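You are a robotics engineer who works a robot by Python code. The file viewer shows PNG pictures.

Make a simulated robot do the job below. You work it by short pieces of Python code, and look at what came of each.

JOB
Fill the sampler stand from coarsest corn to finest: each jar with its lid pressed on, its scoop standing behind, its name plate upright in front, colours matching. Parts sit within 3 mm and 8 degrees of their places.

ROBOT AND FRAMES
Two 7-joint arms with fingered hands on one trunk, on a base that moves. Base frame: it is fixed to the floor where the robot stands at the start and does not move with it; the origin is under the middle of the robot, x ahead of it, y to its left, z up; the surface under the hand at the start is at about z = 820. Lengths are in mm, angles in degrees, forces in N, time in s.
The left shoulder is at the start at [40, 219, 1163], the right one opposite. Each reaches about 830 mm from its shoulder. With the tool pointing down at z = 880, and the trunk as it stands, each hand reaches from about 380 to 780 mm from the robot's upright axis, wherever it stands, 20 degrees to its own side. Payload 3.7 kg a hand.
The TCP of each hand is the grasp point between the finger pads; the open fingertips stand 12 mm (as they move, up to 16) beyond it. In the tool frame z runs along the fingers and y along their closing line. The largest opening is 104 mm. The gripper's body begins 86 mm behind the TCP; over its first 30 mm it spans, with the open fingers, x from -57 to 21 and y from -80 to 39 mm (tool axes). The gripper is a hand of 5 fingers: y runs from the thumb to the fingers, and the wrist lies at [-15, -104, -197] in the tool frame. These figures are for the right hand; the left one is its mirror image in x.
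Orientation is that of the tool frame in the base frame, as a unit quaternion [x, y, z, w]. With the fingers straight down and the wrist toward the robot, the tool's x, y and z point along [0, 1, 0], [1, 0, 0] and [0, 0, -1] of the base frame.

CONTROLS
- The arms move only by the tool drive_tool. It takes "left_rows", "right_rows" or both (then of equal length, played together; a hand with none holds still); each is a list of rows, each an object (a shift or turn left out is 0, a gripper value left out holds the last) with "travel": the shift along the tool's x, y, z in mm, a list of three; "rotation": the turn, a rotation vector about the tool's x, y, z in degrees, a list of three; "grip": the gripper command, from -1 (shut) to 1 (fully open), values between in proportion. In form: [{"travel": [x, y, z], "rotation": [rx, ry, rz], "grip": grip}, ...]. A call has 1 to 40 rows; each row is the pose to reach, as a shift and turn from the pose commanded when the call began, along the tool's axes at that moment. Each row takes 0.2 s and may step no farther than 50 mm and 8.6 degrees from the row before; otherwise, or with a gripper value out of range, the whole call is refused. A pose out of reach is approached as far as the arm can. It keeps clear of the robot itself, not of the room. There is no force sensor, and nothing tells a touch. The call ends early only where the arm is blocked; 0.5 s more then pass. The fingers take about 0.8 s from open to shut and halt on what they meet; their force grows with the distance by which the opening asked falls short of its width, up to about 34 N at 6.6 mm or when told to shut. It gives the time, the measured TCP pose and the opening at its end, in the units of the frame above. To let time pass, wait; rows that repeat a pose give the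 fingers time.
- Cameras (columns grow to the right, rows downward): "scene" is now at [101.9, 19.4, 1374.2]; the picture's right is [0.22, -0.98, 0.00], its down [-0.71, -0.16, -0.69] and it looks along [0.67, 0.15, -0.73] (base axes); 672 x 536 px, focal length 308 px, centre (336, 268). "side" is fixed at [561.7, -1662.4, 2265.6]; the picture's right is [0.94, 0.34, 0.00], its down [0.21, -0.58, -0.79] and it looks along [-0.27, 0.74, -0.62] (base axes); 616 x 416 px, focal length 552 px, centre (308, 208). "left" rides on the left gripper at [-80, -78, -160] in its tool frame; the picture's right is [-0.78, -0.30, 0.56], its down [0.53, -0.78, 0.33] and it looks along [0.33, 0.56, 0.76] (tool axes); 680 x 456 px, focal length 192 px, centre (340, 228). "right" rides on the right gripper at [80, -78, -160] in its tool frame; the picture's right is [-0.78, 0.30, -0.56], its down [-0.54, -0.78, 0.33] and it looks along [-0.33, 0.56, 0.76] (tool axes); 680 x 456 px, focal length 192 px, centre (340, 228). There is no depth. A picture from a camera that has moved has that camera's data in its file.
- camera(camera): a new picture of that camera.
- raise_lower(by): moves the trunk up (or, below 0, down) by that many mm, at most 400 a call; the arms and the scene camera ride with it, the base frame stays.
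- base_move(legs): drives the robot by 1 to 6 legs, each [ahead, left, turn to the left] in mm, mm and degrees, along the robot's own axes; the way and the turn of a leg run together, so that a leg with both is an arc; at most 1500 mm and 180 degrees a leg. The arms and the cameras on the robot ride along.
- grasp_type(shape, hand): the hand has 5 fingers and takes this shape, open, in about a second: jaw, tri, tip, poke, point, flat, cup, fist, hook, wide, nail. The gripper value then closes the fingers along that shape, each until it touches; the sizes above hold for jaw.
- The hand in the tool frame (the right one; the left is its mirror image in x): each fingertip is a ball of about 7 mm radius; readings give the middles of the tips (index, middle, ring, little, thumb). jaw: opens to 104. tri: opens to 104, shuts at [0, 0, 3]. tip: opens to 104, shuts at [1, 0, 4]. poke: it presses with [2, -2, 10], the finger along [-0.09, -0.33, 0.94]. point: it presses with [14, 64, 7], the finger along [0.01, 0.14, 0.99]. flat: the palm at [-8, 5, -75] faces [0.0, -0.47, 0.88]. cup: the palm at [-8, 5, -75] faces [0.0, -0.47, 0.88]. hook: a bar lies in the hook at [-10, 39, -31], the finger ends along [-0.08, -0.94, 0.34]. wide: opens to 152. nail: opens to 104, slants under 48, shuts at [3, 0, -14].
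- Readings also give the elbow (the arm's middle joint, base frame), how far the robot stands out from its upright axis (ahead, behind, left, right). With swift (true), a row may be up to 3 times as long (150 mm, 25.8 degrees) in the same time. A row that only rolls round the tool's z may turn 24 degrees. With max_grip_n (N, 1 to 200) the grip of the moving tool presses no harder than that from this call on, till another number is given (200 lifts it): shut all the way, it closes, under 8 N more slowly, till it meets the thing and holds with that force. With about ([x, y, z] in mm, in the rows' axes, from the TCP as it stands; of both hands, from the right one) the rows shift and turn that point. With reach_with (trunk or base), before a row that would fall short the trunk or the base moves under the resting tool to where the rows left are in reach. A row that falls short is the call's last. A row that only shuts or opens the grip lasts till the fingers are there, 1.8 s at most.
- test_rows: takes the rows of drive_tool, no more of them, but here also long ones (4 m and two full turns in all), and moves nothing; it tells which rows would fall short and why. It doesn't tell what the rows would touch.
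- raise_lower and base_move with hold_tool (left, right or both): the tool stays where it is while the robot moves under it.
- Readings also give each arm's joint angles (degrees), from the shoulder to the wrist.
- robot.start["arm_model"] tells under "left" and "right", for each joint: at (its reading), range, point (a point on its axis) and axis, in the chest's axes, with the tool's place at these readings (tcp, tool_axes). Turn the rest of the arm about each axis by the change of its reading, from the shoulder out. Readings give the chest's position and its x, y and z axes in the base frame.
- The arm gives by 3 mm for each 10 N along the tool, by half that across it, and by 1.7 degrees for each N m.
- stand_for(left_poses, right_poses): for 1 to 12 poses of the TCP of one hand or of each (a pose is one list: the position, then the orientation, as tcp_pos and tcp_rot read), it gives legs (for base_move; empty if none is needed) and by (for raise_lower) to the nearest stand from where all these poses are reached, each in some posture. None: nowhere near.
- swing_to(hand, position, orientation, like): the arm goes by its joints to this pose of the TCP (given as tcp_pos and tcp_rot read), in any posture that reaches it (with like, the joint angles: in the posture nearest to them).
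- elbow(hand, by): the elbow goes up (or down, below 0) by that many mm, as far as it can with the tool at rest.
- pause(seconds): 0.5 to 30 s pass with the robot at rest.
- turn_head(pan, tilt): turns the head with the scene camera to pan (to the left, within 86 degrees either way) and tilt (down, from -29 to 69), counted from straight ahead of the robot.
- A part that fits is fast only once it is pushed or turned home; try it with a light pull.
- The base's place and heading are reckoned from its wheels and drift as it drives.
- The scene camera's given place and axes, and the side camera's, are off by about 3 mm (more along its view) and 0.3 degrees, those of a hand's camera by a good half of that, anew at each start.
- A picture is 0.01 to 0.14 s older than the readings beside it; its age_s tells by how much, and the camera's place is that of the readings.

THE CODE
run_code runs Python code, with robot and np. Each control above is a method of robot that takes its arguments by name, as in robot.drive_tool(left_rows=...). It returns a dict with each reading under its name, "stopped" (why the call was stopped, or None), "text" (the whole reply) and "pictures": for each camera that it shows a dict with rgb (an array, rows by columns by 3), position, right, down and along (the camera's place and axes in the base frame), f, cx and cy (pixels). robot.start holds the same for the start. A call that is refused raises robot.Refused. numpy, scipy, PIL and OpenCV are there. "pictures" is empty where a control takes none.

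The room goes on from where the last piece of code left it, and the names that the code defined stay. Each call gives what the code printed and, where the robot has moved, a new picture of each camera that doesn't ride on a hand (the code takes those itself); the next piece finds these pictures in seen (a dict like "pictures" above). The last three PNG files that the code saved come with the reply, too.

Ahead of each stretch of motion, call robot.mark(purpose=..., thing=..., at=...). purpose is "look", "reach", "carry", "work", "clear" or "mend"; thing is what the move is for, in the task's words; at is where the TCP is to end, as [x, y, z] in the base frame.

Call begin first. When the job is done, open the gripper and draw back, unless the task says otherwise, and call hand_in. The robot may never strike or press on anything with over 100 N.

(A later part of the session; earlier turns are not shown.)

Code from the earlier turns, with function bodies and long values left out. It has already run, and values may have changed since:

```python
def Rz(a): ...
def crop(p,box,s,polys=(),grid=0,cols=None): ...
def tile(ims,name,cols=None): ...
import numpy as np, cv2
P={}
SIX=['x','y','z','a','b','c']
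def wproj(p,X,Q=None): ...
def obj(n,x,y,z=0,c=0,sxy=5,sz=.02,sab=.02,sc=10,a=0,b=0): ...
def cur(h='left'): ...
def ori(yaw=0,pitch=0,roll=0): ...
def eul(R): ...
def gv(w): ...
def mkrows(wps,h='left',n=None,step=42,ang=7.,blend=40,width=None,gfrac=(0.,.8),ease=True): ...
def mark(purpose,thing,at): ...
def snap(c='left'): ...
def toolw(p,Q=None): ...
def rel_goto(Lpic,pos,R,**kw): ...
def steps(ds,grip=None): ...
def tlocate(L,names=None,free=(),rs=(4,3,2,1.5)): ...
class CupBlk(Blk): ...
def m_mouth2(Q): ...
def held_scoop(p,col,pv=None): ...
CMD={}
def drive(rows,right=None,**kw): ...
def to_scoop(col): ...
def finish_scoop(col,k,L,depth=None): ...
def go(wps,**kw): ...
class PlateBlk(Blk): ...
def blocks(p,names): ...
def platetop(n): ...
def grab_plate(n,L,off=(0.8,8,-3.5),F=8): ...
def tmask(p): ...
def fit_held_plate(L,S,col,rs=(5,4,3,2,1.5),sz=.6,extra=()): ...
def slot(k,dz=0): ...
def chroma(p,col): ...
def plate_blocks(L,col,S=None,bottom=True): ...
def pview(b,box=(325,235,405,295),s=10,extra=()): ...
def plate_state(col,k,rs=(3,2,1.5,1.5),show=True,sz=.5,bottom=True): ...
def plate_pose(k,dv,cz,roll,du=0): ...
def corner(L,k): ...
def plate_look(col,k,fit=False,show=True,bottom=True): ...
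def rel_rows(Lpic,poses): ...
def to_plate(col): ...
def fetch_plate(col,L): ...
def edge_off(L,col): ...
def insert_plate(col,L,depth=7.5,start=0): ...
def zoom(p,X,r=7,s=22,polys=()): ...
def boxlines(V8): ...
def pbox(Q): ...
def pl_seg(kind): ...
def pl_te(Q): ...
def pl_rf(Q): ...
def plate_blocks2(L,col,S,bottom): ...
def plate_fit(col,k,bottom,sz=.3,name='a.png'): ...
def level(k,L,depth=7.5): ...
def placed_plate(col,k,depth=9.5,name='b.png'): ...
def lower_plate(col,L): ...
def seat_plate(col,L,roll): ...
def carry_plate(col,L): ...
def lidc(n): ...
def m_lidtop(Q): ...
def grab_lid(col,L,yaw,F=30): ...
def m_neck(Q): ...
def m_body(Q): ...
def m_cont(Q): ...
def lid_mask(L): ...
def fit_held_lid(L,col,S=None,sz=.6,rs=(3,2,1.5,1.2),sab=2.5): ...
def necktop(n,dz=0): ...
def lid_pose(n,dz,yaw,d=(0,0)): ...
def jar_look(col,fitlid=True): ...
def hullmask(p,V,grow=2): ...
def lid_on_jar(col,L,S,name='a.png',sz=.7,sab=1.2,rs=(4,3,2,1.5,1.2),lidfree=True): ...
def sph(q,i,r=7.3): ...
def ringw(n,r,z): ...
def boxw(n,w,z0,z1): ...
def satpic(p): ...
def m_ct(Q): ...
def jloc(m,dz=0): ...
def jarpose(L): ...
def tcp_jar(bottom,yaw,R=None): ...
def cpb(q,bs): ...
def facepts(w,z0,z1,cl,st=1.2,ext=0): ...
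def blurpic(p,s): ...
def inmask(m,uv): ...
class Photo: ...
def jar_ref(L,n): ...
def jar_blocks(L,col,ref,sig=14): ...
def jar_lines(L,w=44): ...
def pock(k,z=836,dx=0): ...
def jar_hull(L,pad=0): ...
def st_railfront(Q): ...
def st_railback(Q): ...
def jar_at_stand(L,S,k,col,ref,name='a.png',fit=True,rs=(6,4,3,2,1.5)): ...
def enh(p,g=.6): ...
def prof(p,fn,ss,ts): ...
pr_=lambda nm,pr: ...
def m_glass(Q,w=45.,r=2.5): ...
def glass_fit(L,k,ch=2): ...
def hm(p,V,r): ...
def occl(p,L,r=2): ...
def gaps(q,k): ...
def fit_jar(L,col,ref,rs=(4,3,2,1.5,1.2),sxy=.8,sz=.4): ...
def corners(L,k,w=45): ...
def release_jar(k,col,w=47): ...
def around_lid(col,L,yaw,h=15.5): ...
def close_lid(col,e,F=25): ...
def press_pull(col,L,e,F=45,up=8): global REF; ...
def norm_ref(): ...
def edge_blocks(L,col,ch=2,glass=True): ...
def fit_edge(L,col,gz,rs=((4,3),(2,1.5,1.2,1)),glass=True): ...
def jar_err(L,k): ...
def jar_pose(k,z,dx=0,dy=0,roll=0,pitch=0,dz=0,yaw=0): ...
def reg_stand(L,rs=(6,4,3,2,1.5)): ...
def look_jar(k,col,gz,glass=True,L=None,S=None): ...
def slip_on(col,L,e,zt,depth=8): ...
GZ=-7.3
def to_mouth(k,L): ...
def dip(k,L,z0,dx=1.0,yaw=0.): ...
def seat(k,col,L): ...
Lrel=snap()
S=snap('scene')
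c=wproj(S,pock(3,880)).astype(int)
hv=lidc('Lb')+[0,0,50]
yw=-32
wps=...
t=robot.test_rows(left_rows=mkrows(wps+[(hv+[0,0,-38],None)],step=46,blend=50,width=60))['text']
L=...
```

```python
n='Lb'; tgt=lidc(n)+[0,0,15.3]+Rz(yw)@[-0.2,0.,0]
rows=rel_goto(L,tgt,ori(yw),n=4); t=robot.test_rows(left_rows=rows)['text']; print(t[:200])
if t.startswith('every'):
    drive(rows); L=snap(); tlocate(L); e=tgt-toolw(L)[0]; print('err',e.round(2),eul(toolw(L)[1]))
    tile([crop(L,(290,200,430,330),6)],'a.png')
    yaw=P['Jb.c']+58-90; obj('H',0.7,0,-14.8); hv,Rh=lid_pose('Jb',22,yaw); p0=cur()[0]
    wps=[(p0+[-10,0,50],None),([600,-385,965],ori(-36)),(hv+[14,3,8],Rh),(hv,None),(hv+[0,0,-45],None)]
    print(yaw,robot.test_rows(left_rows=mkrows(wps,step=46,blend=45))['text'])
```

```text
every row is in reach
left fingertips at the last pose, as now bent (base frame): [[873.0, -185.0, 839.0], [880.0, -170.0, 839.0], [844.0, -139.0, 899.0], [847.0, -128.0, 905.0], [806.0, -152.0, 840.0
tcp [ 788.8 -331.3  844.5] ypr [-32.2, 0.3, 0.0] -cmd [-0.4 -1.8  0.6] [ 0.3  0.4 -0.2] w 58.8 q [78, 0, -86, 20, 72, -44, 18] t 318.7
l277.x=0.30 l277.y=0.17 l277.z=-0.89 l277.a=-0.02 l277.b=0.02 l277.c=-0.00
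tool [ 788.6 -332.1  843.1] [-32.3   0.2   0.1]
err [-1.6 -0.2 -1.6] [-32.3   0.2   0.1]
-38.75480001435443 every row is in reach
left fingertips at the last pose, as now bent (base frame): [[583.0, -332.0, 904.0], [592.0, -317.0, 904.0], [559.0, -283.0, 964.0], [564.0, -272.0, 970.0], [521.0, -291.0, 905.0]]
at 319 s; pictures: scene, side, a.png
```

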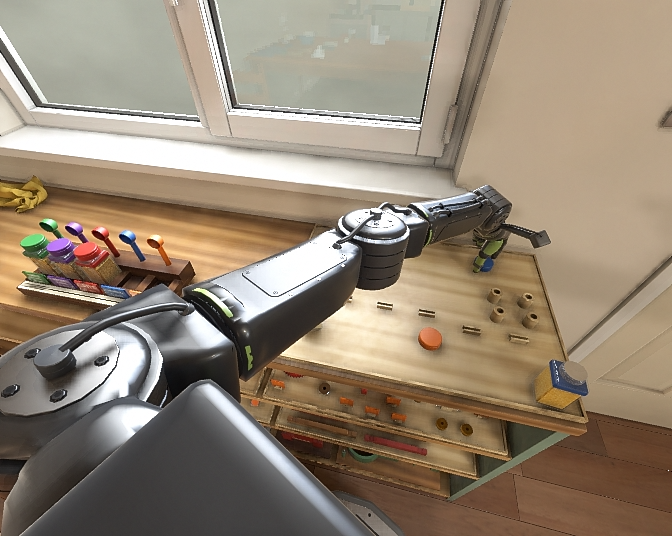

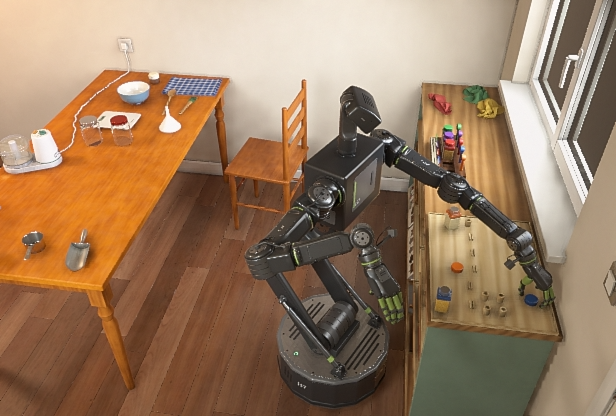

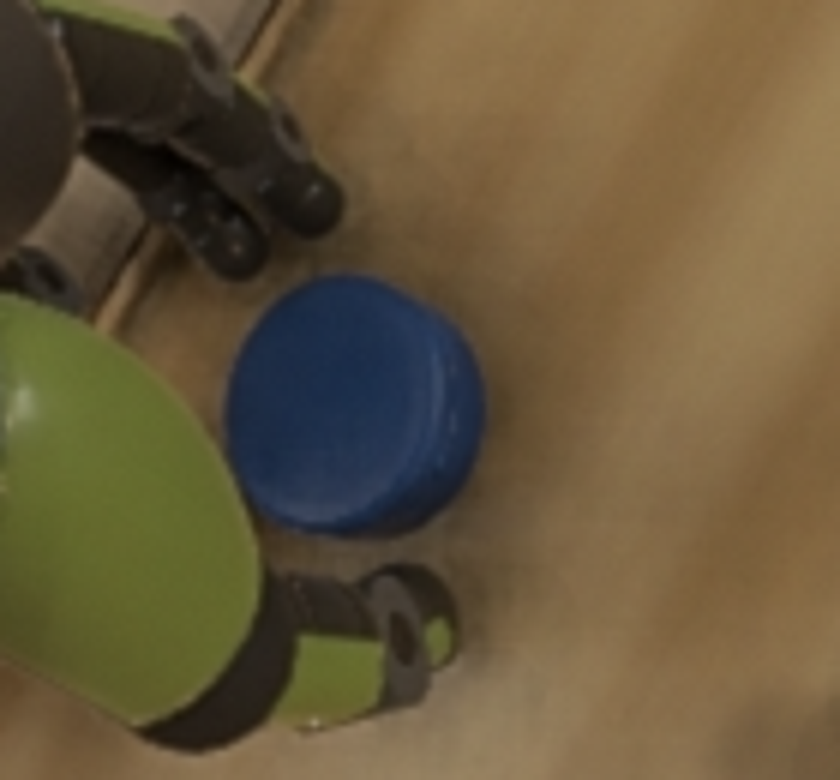

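```python
Lpre=L
Lg_=close_lid('b',np.array([-1.2,-0.1,-2.3]))
hv,Rh=lid_pose('Jb',22,yaw); p0=cur()[0]
ok=go([(p0+[-10,0,52],None),([600,-385,965],ori(-36)),(hv+[14,3,8],Rh),(hv,None)],blend=45)
L=snap(); S=snap('scene')
tile([crop(q,(315,230,390,305),7) for q in (Lpre,Lg_,L)],'b.png')
e=lid_on_jar('b',L,S,sab=.5)
```

```text
tcp [ 787.4 -333.3  840.7] ypr [-32.2, 0.3, 0.0] -cmd [-0.6 -3.7 -0.9] [ 0.3  0.4 -0.2] w 58.8 q [77, 0, -87, 20, 72, -44, 19] t 319.2
tcp [ 787.5 -333.1  840.8] ypr [-32.2, 0.3, 0.0] -cmd [-0.5 -3.5 -0.8] [ 0.3  0.4 -0.2] w 32.3 q [78, 0, -87, 20, 72, -44, 19] t 320.9
l278.x=0.00 l278.y=0.00 l278.z=0.00 l278.a=0.00 l278.b=0.00 l278.c=0.00
tool [ 787.2 -332.9  839.9] [-32.2   0.3   0.1]
H.x=0.52(0.20) H.y=1.32(0.16) H.z=-13.68(0.28) H.a=0.06(0.29) H.b=0.01(0.29) H.c=-0.00(0.01)
tcp [ 475.9 -412.5  954.2] ypr [-38.4, -0.5, -0.1] -cmd [-1.6 -3.2  0.4] [ 0.3 -0.1  0.1] w 31.0 q [93, 4, -96, 94, 55, -77, 82] t 324.4
H.x=1.20(0.32) H.y=1.10(0.24) H.z=-13.66(0.46) H.a=0.04(0.48) H.b=-0.01(0.49) H.c=-0.00(0.01)
l279.x=-0.78(0.45) l279.y=-0.13(0.45) l279.z=-0.61(0.55) l279.a=0.01(0.11) l279.b=-0.00(0.11) l279.c=0.05(0.11)
lid-neck [-2.15, -0.16, 21.13] ypr [-38.5  -0.5  -0.1] tool z 954.1
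at 324 s; pictures: scene, side, b.png, a.png
```

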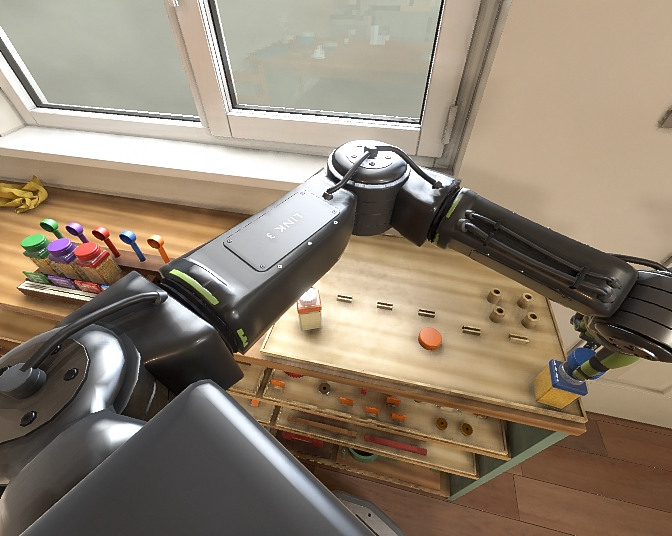

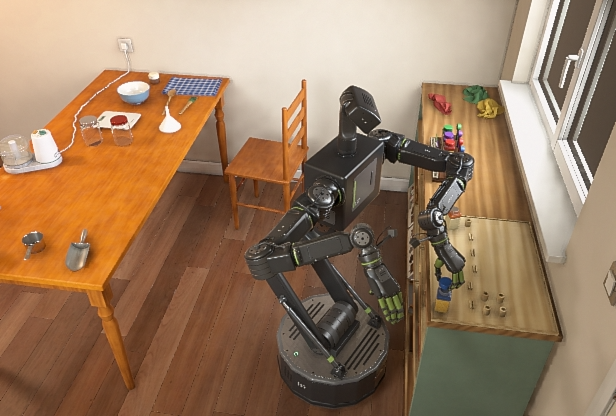

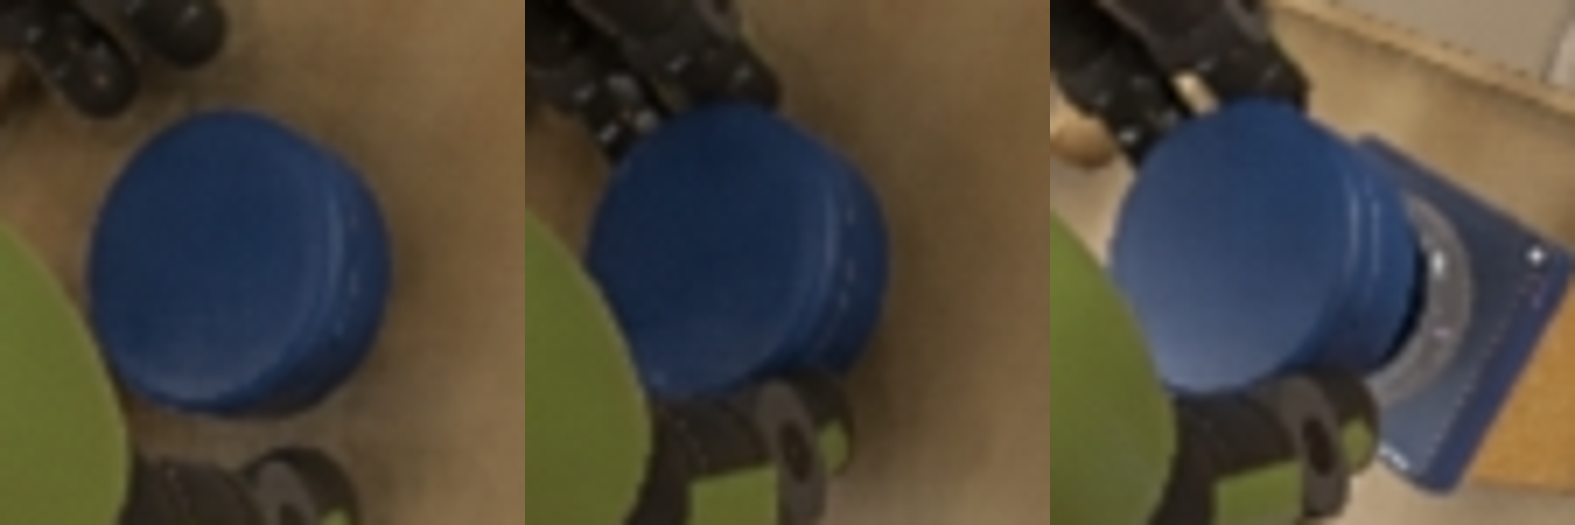

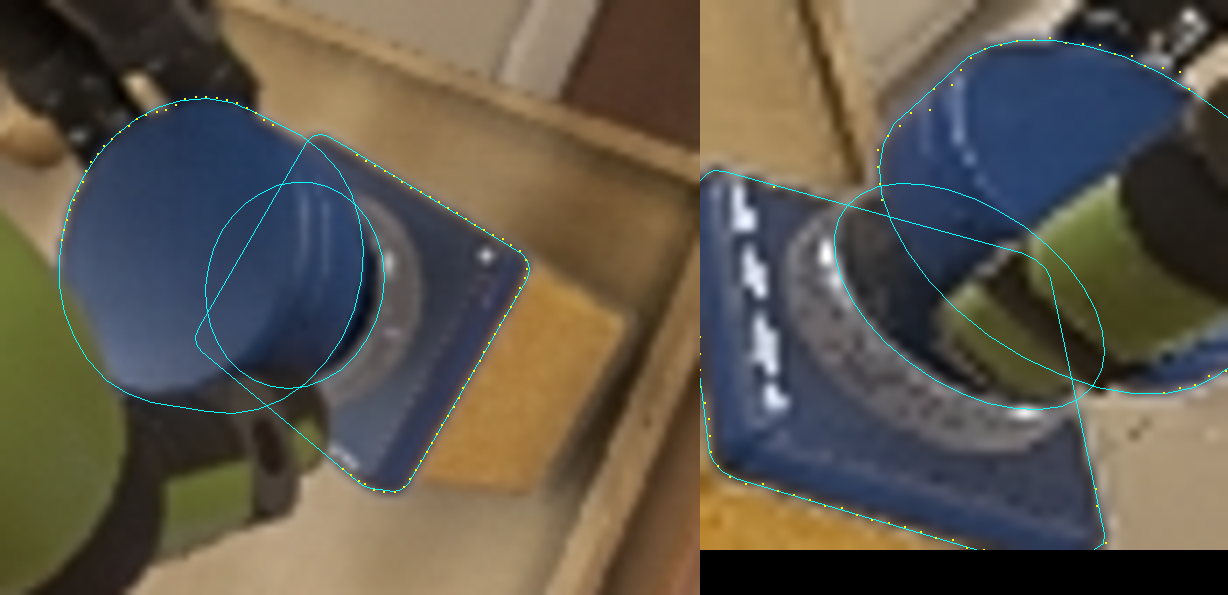

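```python
d=np.array([0,0,3.])-e; tw,Rw=toolw(L); Rl=ori(yaw+.3,0.3,0.1)
drive(rel_rows(L,[(tw+d*[.6,.6,.35],Rl),(tw+d*[1,1,.8],Rl),(tw+d,Rl)]))
L=snap(); S=snap('scene'); e=lid_on_jar('b',L,S,sab=.5,sz=.3)
```

```text
tcp [ 476.6 -411.4  936.2] ypr [-38.5, 0.4, -0.3] -cmd [-3.  -2.2  0.5] [-0.1  0.  -0.1] w 31.0 q [91, 4, -96, 93, 54, -76, 83] t 325.4
H.x=1.24(0.23) H.y=1.17(0.23) H.z=-13.61(0.27) H.a=0.08(0.48) H.b=-0.01(0.49) H.c=-0.00(0.01)
l281.x=-0.65(0.45) l281.y=-0.29(0.44) l281.z=-0.71(0.59) l281.a=0.02(0.11) l281.b=-0.01(0.11) l281.c=0.06(0.11)
lid-neck [-0.68, -1.23, 2.51] ypr [-38.4   0.4   0. ] tool z 935.4
at 325 s; pictures: scene, side, a.png
```

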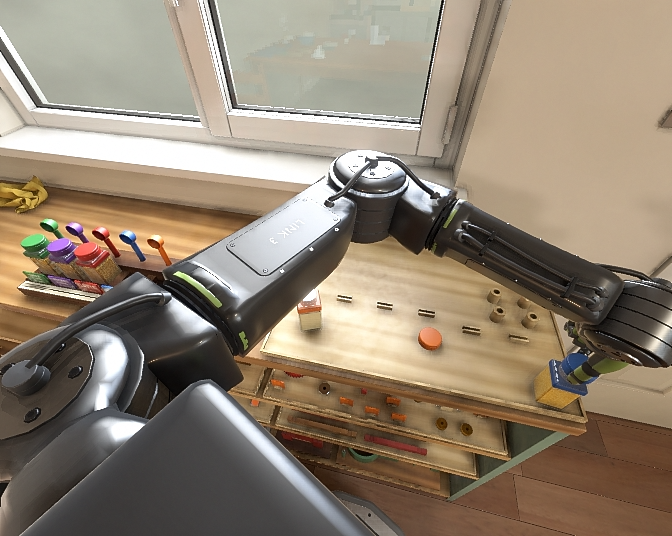

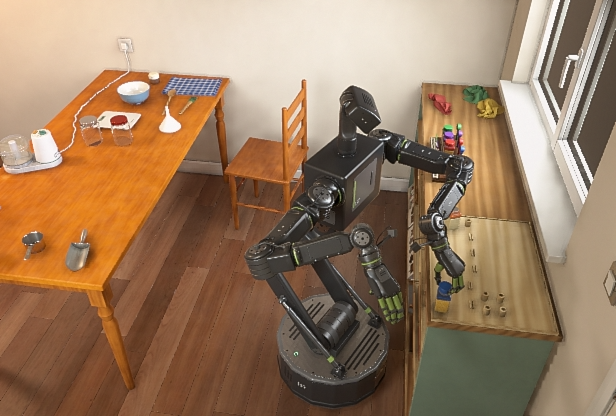

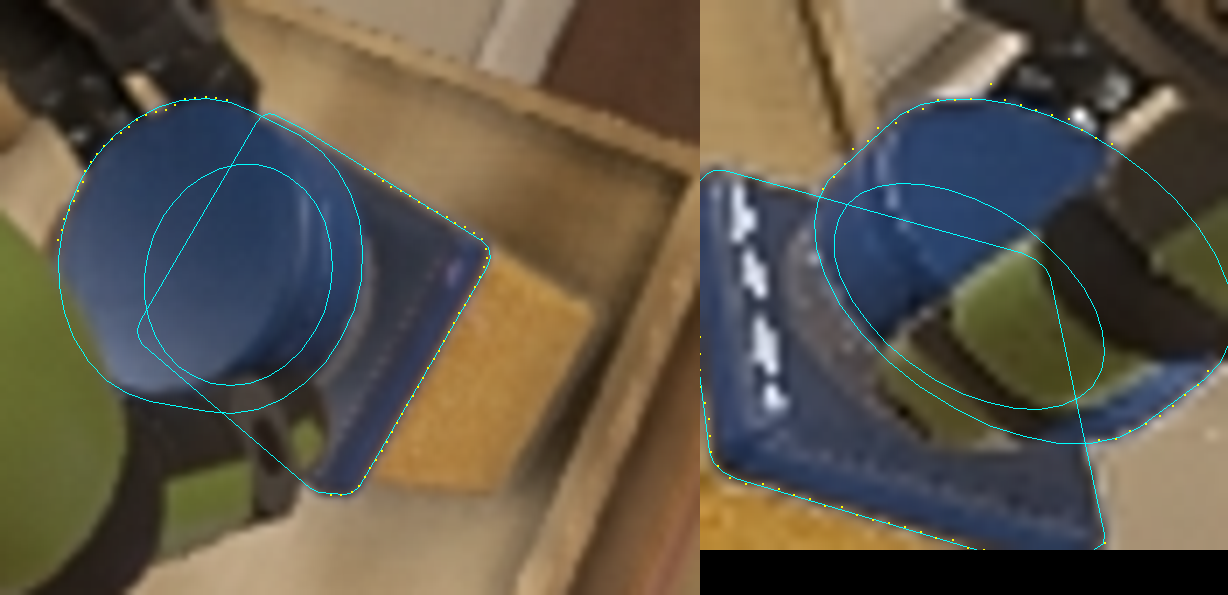

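```python
d=-e*[1,1,0]
drive(steps([d+[0,0,-.6],d+[0,0,-2.5],d+[0,0,-6],d+[0,0,-10.3]]))
L=snap(); S=snap('scene'); e=lid_on_jar('b',L,S,sab=.5,sz=.3)
```

```text
tcp [ 478.4 -410.4  923.9] ypr [-38.5, 0.4, -0.3] -cmd [-1.9 -2.5 -1.5] [-0.1  0.  -0.1] w 31.1 q [90, 4, -98, 93, 53, -74, 84] t 326.7
H.x=1.07(0.25) H.y=1.33(0.27) H.z=-13.68(0.28) H.a=-0.02(0.49) H.b=-0.01(0.49) H.c=-0.00(0.01)
l283.x=-0.08(0.44) l283.y=-0.00(0.43) l283.z=-0.54(0.70) l283.a=0.01(0.11) l283.b=0.02(0.11) l283.c=0.05(0.11)
lid-neck [0.52, 0.29, -7.85] ypr [-38.5   0.4  -0.2] tool z 925.1
at 327 s; pictures: scene, side, a.png
```

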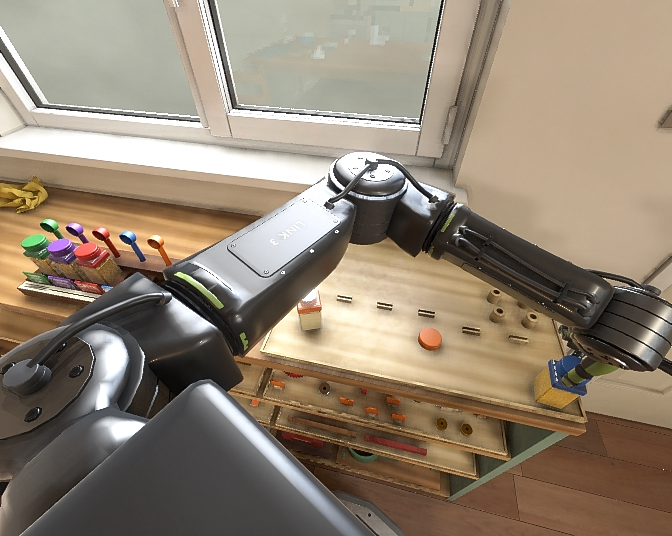

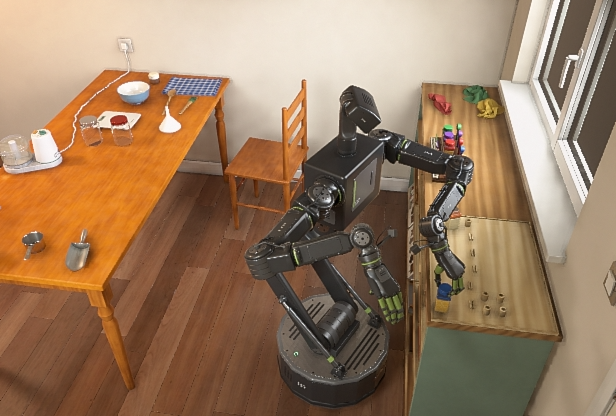

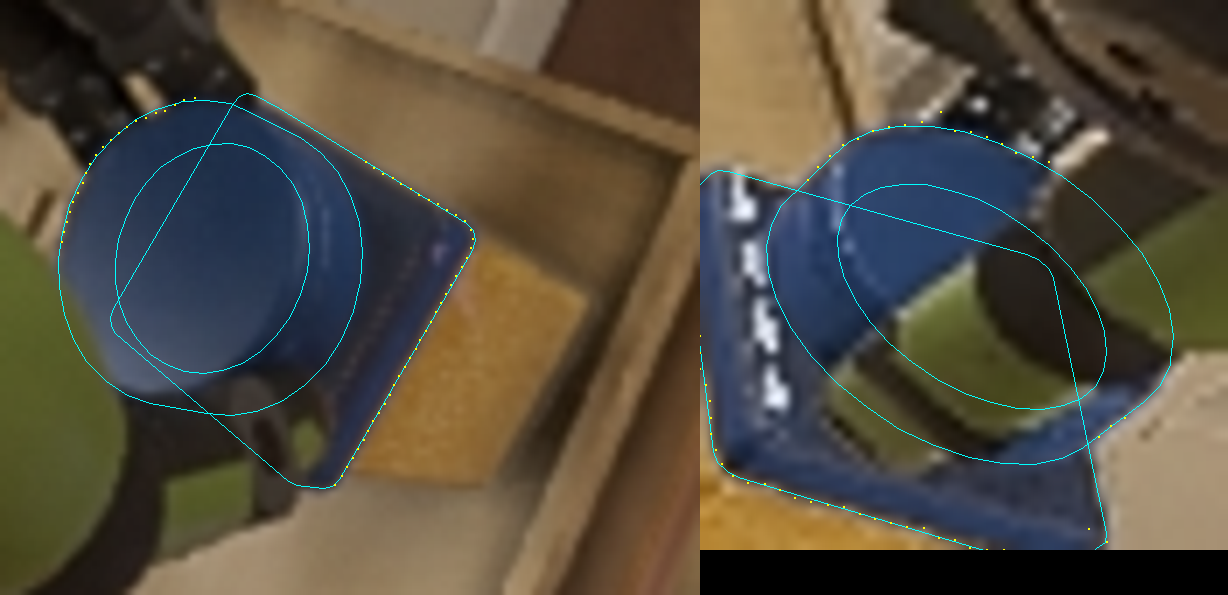

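```python
L=press_pull('b',L,e)
```

```text
tcp [ 477.5 -412.6  920.2] ypr [-38.4, 0.2, -0.5] -cmd [-2.6 -4.6 11.4] [-0.4 -0.2  0.1] w 32.1 q [90, 4, -98, 92, 52, -74, 84] t 327.8
H.x=0.91(0.35) H.y=1.92(0.30) H.z=-13.36(0.47) H.a=0.01(0.49) H.b=-0.08(0.49) H.c=-0.00(0.01)
l285.x=0.42(0.44) l285.y=0.82(0.43) l285.z=-1.42(0.74) l285.a=-0.05(0.11) l285.b=0.04(0.11) l285.c=0.06(0.12)
lid-neck [0.85, 0.07, -10.79] ypr [-38.4   0.2  -0.7] tool z 921.9
ref {'x': 0.30570256443525523, 'y': 1.2616666736856808, 'z': -6.697175971834268, 'a': 0.6452421160504536, 'b': 0.1797142894523874, 'c': 31.59750198296962}
tcp [ 478.6 -410.6  930.9] ypr [-38.6, 0.4, -0.3] -cmd [-1.5 -2.4 -0.4] [-0.1  0.  -0.2] w 31.9 q [90, 4, -97, 93, 53, -75, 83] t 328.9
G [-2.94, -1.18, -6.9, -0.35, -1.52, 31.37] bottom in hand [ -0.6  -1.7 -95.9] rms 4.6
jar bottom [ 475.7 -413.6  835.6] [-7.1 -0.6 -1.3]
at 329 s; pictures: scene, side, a.png, b.png
```

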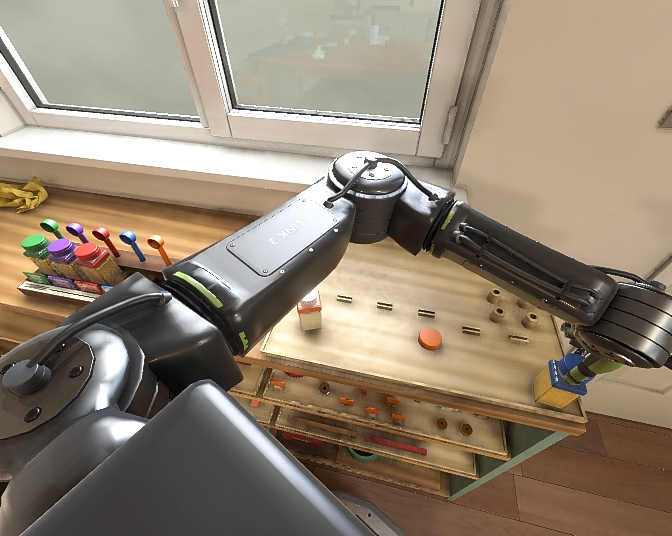

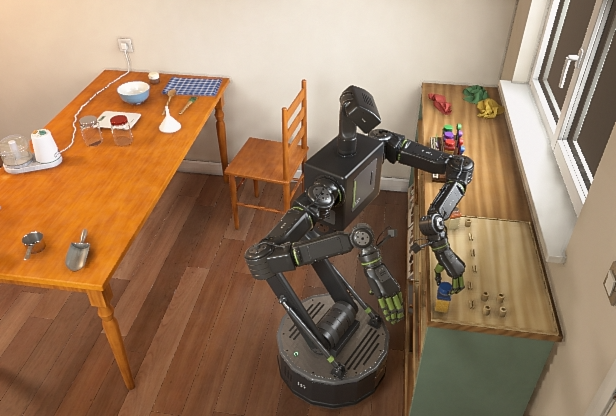

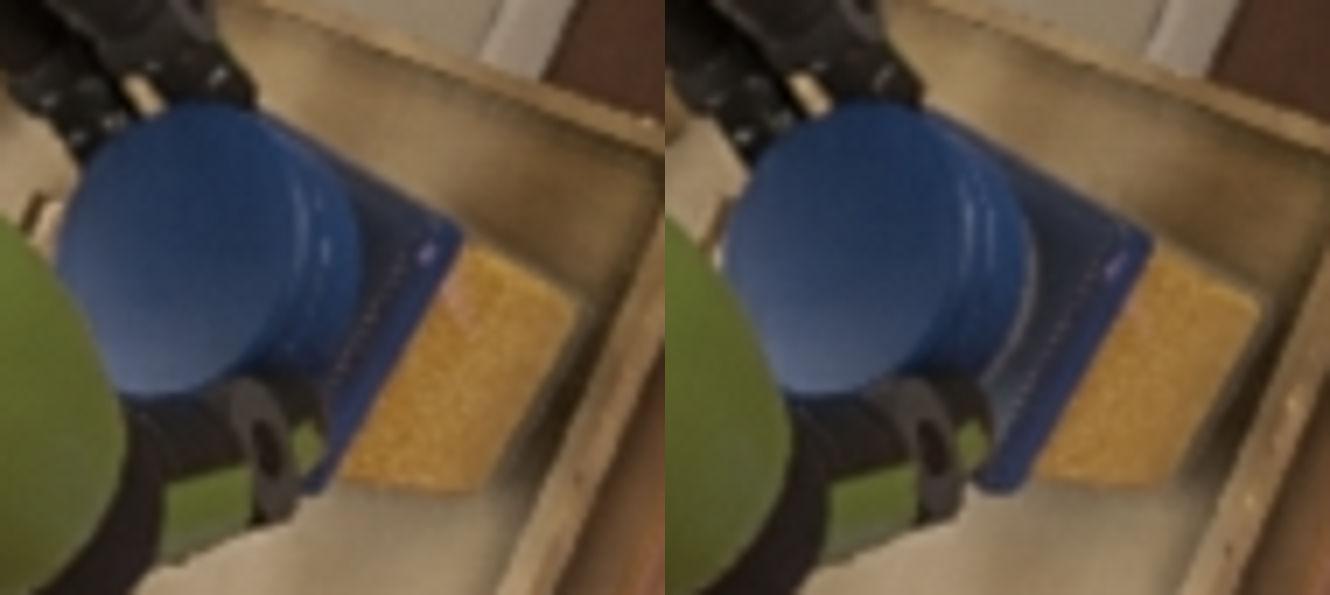

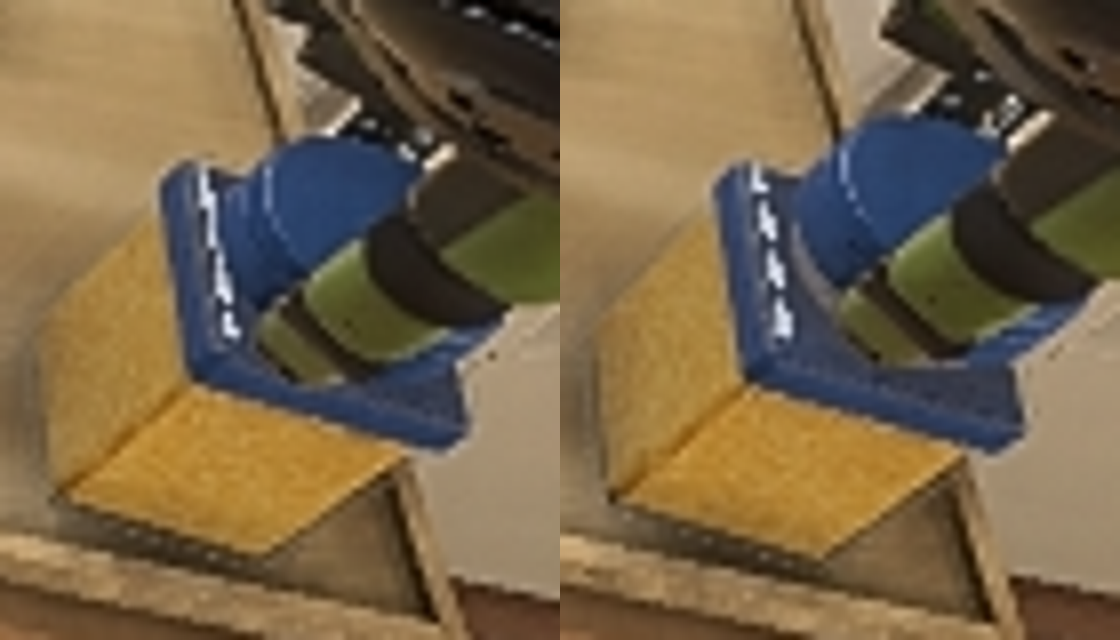

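```python
S=snap('scene'); e=lid_on_jar('b',L,S,sab=.5,sz=.3,name=None)
mark('mend','blue lid',toolw(L)[0]+[0,0,-8])
drive(steps([[0,0,2.5-e[2]*.5],[0,0,4-e[2]]]))
L=snap(); S=snap('scene'); e=lid_on_jar('b',L,S,sab=.5,sz=.3)
```

```text
H.x=0.73(0.24) H.y=1.67(0.24) H.z=-13.30(0.28) H.a=0.06(0.49) H.b=-0.09(0.49) H.c=-0.00(0.01)
l287.x=-0.22(0.44) l287.y=0.52(0.44) l287.z=-0.53(0.62) l287.a=-0.02(0.11) l287.b=0.00(0.11) l287.c=0.08(0.11)
lid-neck [0.31, 0.38, -0.82] ypr [-38.5   0.3  -0. ] tool z 931.8
tcp [ 480.1 -410.8  935.4] ypr [-38.6, 0.4, -0.3] -cmd [ 0.  -2.6 -0.7] [-0.1  0.  -0.2] w 31.9 q [91, 4, -97, 93, 54, -76, 82] t 329.8
H.x=0.86(0.23) H.y=1.47(0.22) H.z=-13.46(0.27) H.a=0.02(0.48) H.b=0.01(0.49) H.c=-0.00(0.01)
l290.x=0.25(0.44) l290.y=1.17(0.44) l290.z=0.24(0.55) l290.a=-0.02(0.11) l290.b=0.06(0.11) l290.c=0.06(0.11)
lid-neck [0.91, 1.0, 3.76] ypr [-38.4   0.3  -0.1] tool z 936.5
at 330 s; pictures: scene, side, a.png
```

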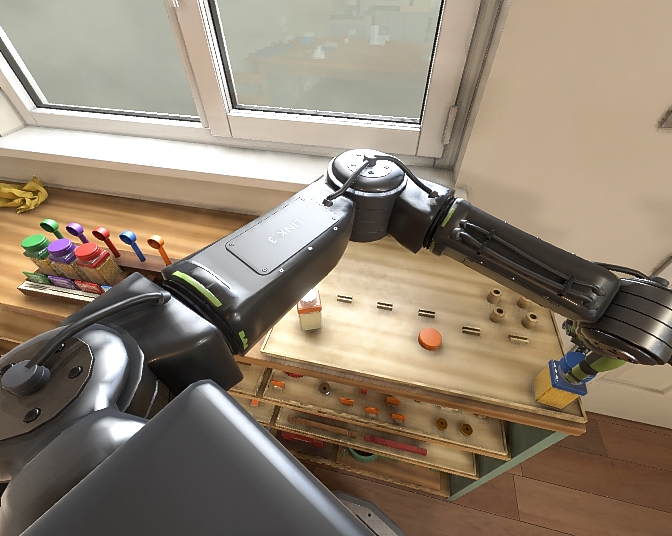

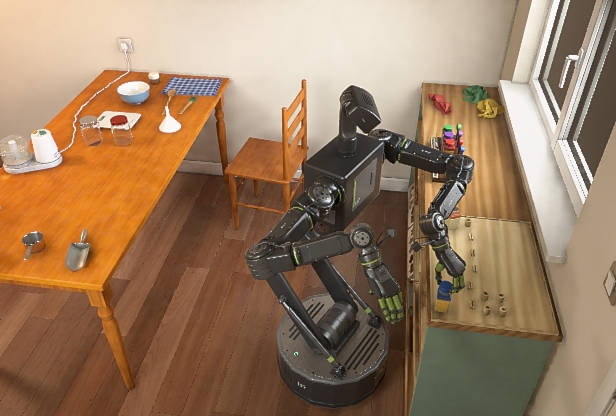

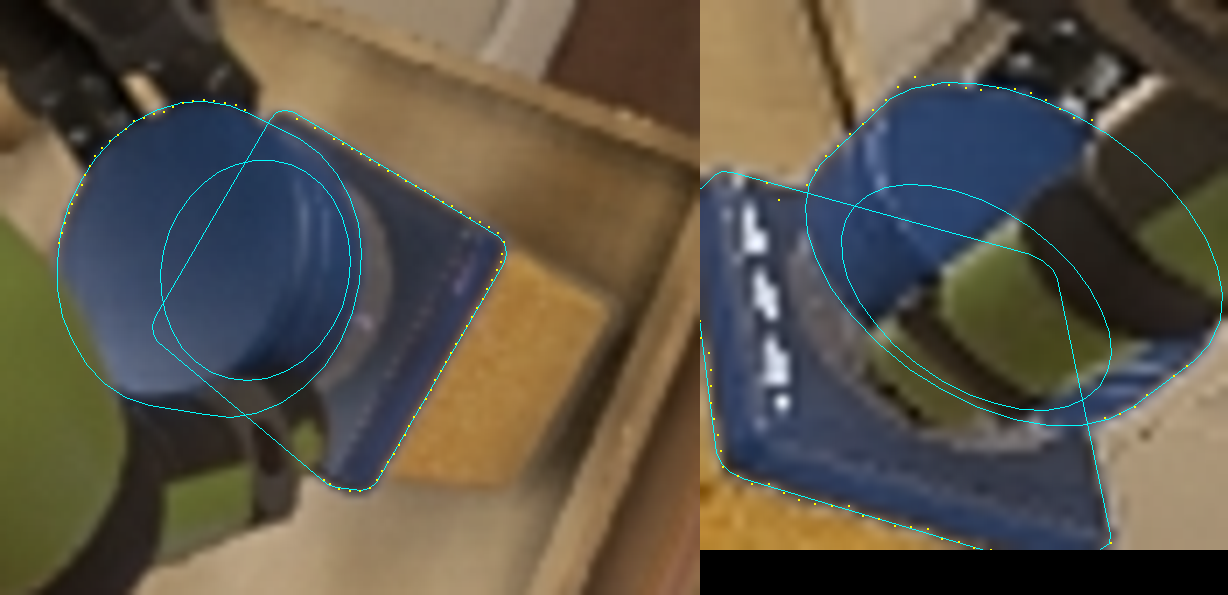

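```python
d=np.array([0.2,0.1,0])-e*[1,1,0]; dz=-7.1-e[2]
drive(steps([d+[0,0,-1.5],d+[0,0,-4],d+[0,0,-7.5],d+[0,0,dz]]))
La=snap(); S=snap('scene'); e=lid_on_jar('b',La,S,sab=.5,sz=.3,name=None)
if e[2]<-5.5:
    drive([dict(grip=gv(48))]); L=snap(); S=snap('scene'); P['H.z']-=2; e=lid_on_jar('b',L,S,sz=1.5,sab=.2)
    tile([crop(q,(315,230,410,315),8) for q in (La,L)],'b.png')
```

```text
tcp [ 477.5 -412.5  924.9] ypr [-38.4, 0.4, -0.3] -cmd [-1.9 -3.4 -0.3] [-0.1  0.   0.1] w 31.9 q [90, 4, -97, 92, 53, -75, 83] t 330.8
H.x=0.82(0.25) H.y=1.48(0.26) H.z=-13.42(0.28) H.a=0.02(0.49) H.b=-0.03(0.49) H.c=-0.00(0.01)
l292.x=-0.75(0.44) l292.y=-0.14(0.43) l292.z=-0.77(0.67) l292.a=0.01(0.11) l292.b=-0.02(0.11) l292.c=0.07(0.11)
lid-neck [-0.05, -0.26, -7.03] ypr [-38.4   0.5  -0.1] tool z 925.7
tcp [ 477.1 -412.6  925.1] ypr [-38.4, 0.4, -0.2] -cmd [-2.3 -3.5 -0.1] [0.  0.1 0.1] w 48.6 q [90, 4, -97, 92, 53, -75, 83] t 332.1
H.x=0.40(0.50) H.y=2.34(0.38) H.z=-15.49(0.71) H.a=0.01(0.20) H.b=-0.04(0.20) H.c=-0.00(0.01)
l294.x=-0.36(0.45) l294.y=-0.02(0.44) l294.z=-0.82(0.78) l294.a=0.00(0.11) l294.b=-0.00(0.11) l294.c=0.05(0.12)
lid-neck [-0.72, 0.52, -9.19] ypr [-38.4   0.5  -0.2] tool z 925.6
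at 332 s; pictures: scene, side, a.png, b.png
```

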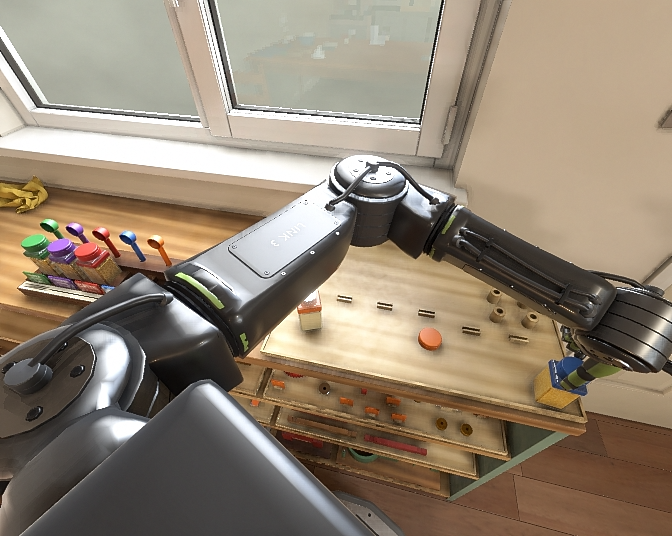

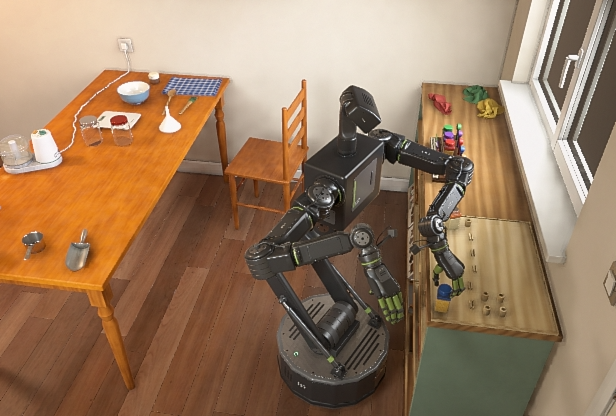

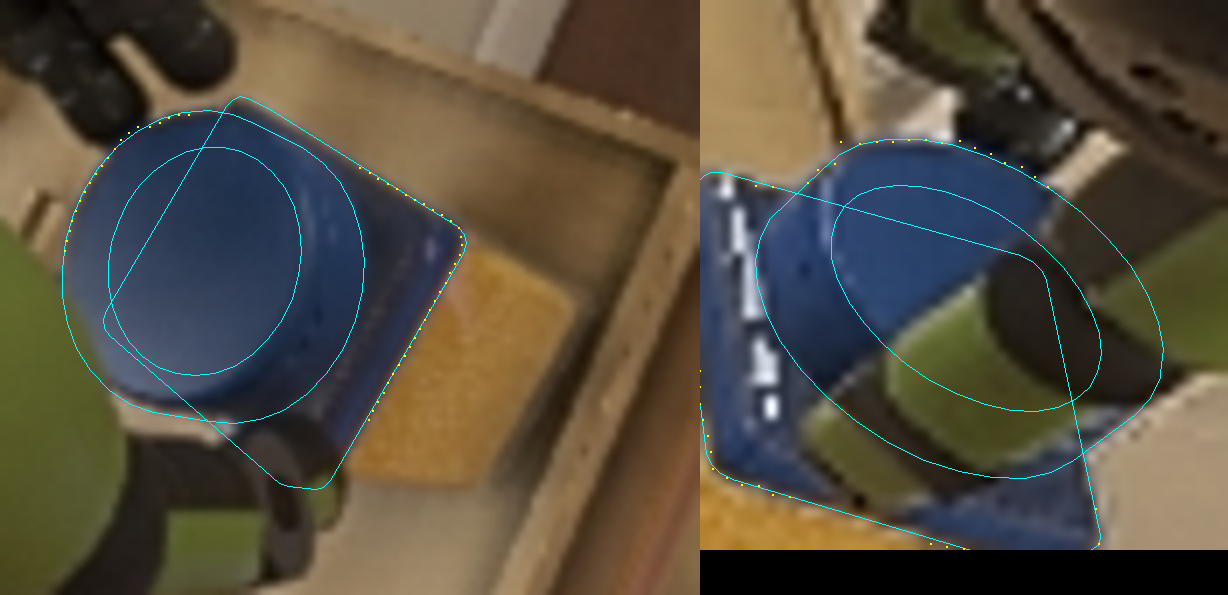

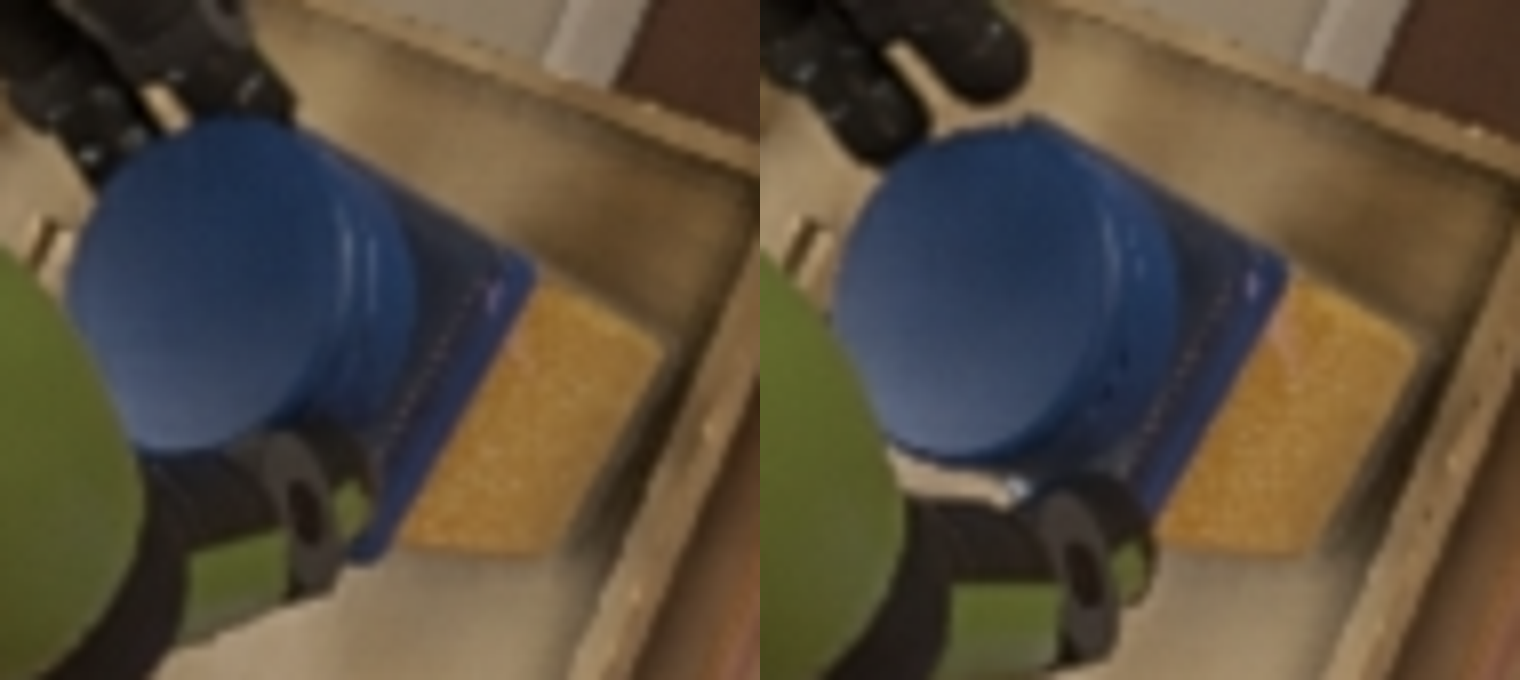

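```python
Lrest=L
drive(steps([Rz(-38.4)@[-0.2,1.7,0]+[0,0,.2]]))
drive([dict(grip=-1.0)],max_grip_n=25)
L=snap(); S=snap('scene'); P['H.y']=.6; P['H.x']=.8; e=lid_on_jar('b',L,S,sz=.6,sab=.3,name='c.png')
e=np.array([0,0,e[2]])
L=press_pull('b',L,e,F=52)
```

```text
tcp [ 477.7 -411.6  924.4] ypr [-38.4, 0.4, -0.2] -cmd [-2.6 -4.  -1. ] [0.  0.1 0.1] w 48.6 q [90, 4, -97, 93, 53, -75, 83] t 332.7
tcp [ 477.6 -411.6  924.3] ypr [-38.4, 0.4, -0.2] -cmd [-2.7 -4.  -1.1] [0.  0.1 0.1] w 33.6 q [90, 4, -97, 93, 53, -75, 83] t 334.0
H.x=1.55(0.34) H.y=0.74(0.27) H.z=-14.70(0.45) H.a=0.04(0.30) H.b=-0.07(0.30) H.c=-0.00(0.01)
l296.x=-0.21(0.45) l296.y=0.56(0.43) l296.z=-1.25(0.72) l296.a=-0.03(0.11) l296.b=-0.00(0.11) l296.c=0.09(0.11)
lid-neck [0.46, 0.04, -7.86] ypr [-38.4   0.4  -0.2] tool z 926.2
tcp [ 479.  -412.9  920.4] ypr [-38.4, 0.1, -0.9] -cmd [-1.3 -5.3 13.7] [-0.7 -0.3  0.1] w 33.6 q [90, 4, -99, 92, 52, -73, 84] t 335.2
H.x=1.64(0.35) H.y=1.32(0.29) H.z=-14.12(0.46) H.a=0.12(0.49) H.b=-0.15(0.50) H.c=-0.00(0.01)
l298.x=0.08(0.44) l298.y=1.25(0.43) l298.z=-1.31(0.73) l298.a=-0.06(0.11) l298.b=0.02(0.11) l298.c=0.09(0.11)
lid-neck [0.75, -0.55, -11.54] ypr [-38.4  -0.2  -0.7] tool z 921.9
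ref {'x': 0.7685558683493593, 'y': 1.2096346824471294, 'z': -6.70758215296671, 'a': 0.5650724781625884, 'b': 0.43361679964131056, 'c': 31.693076954497826}
tcp [ 477.8 -410.9  930.6] ypr [-38.5, 0.5, -0.2] -cmd [-2.6 -3.  -0.7] [-0.   0.2  0. ] w 33.7 q [91, 4, -98, 93, 54, -75, 83] t 336.5
G [0.77, 0.68, -6.91, 0.7, 2.24, 33.37] bottom in hand [ -2.7   1.8 -95.8] rms 9.2
jar bottom [ 476.6 -407.7  834.6] [-5.1  1.7  1.8]
at 336 s; pictures: scene, side, c.png, a.png, b.png
```

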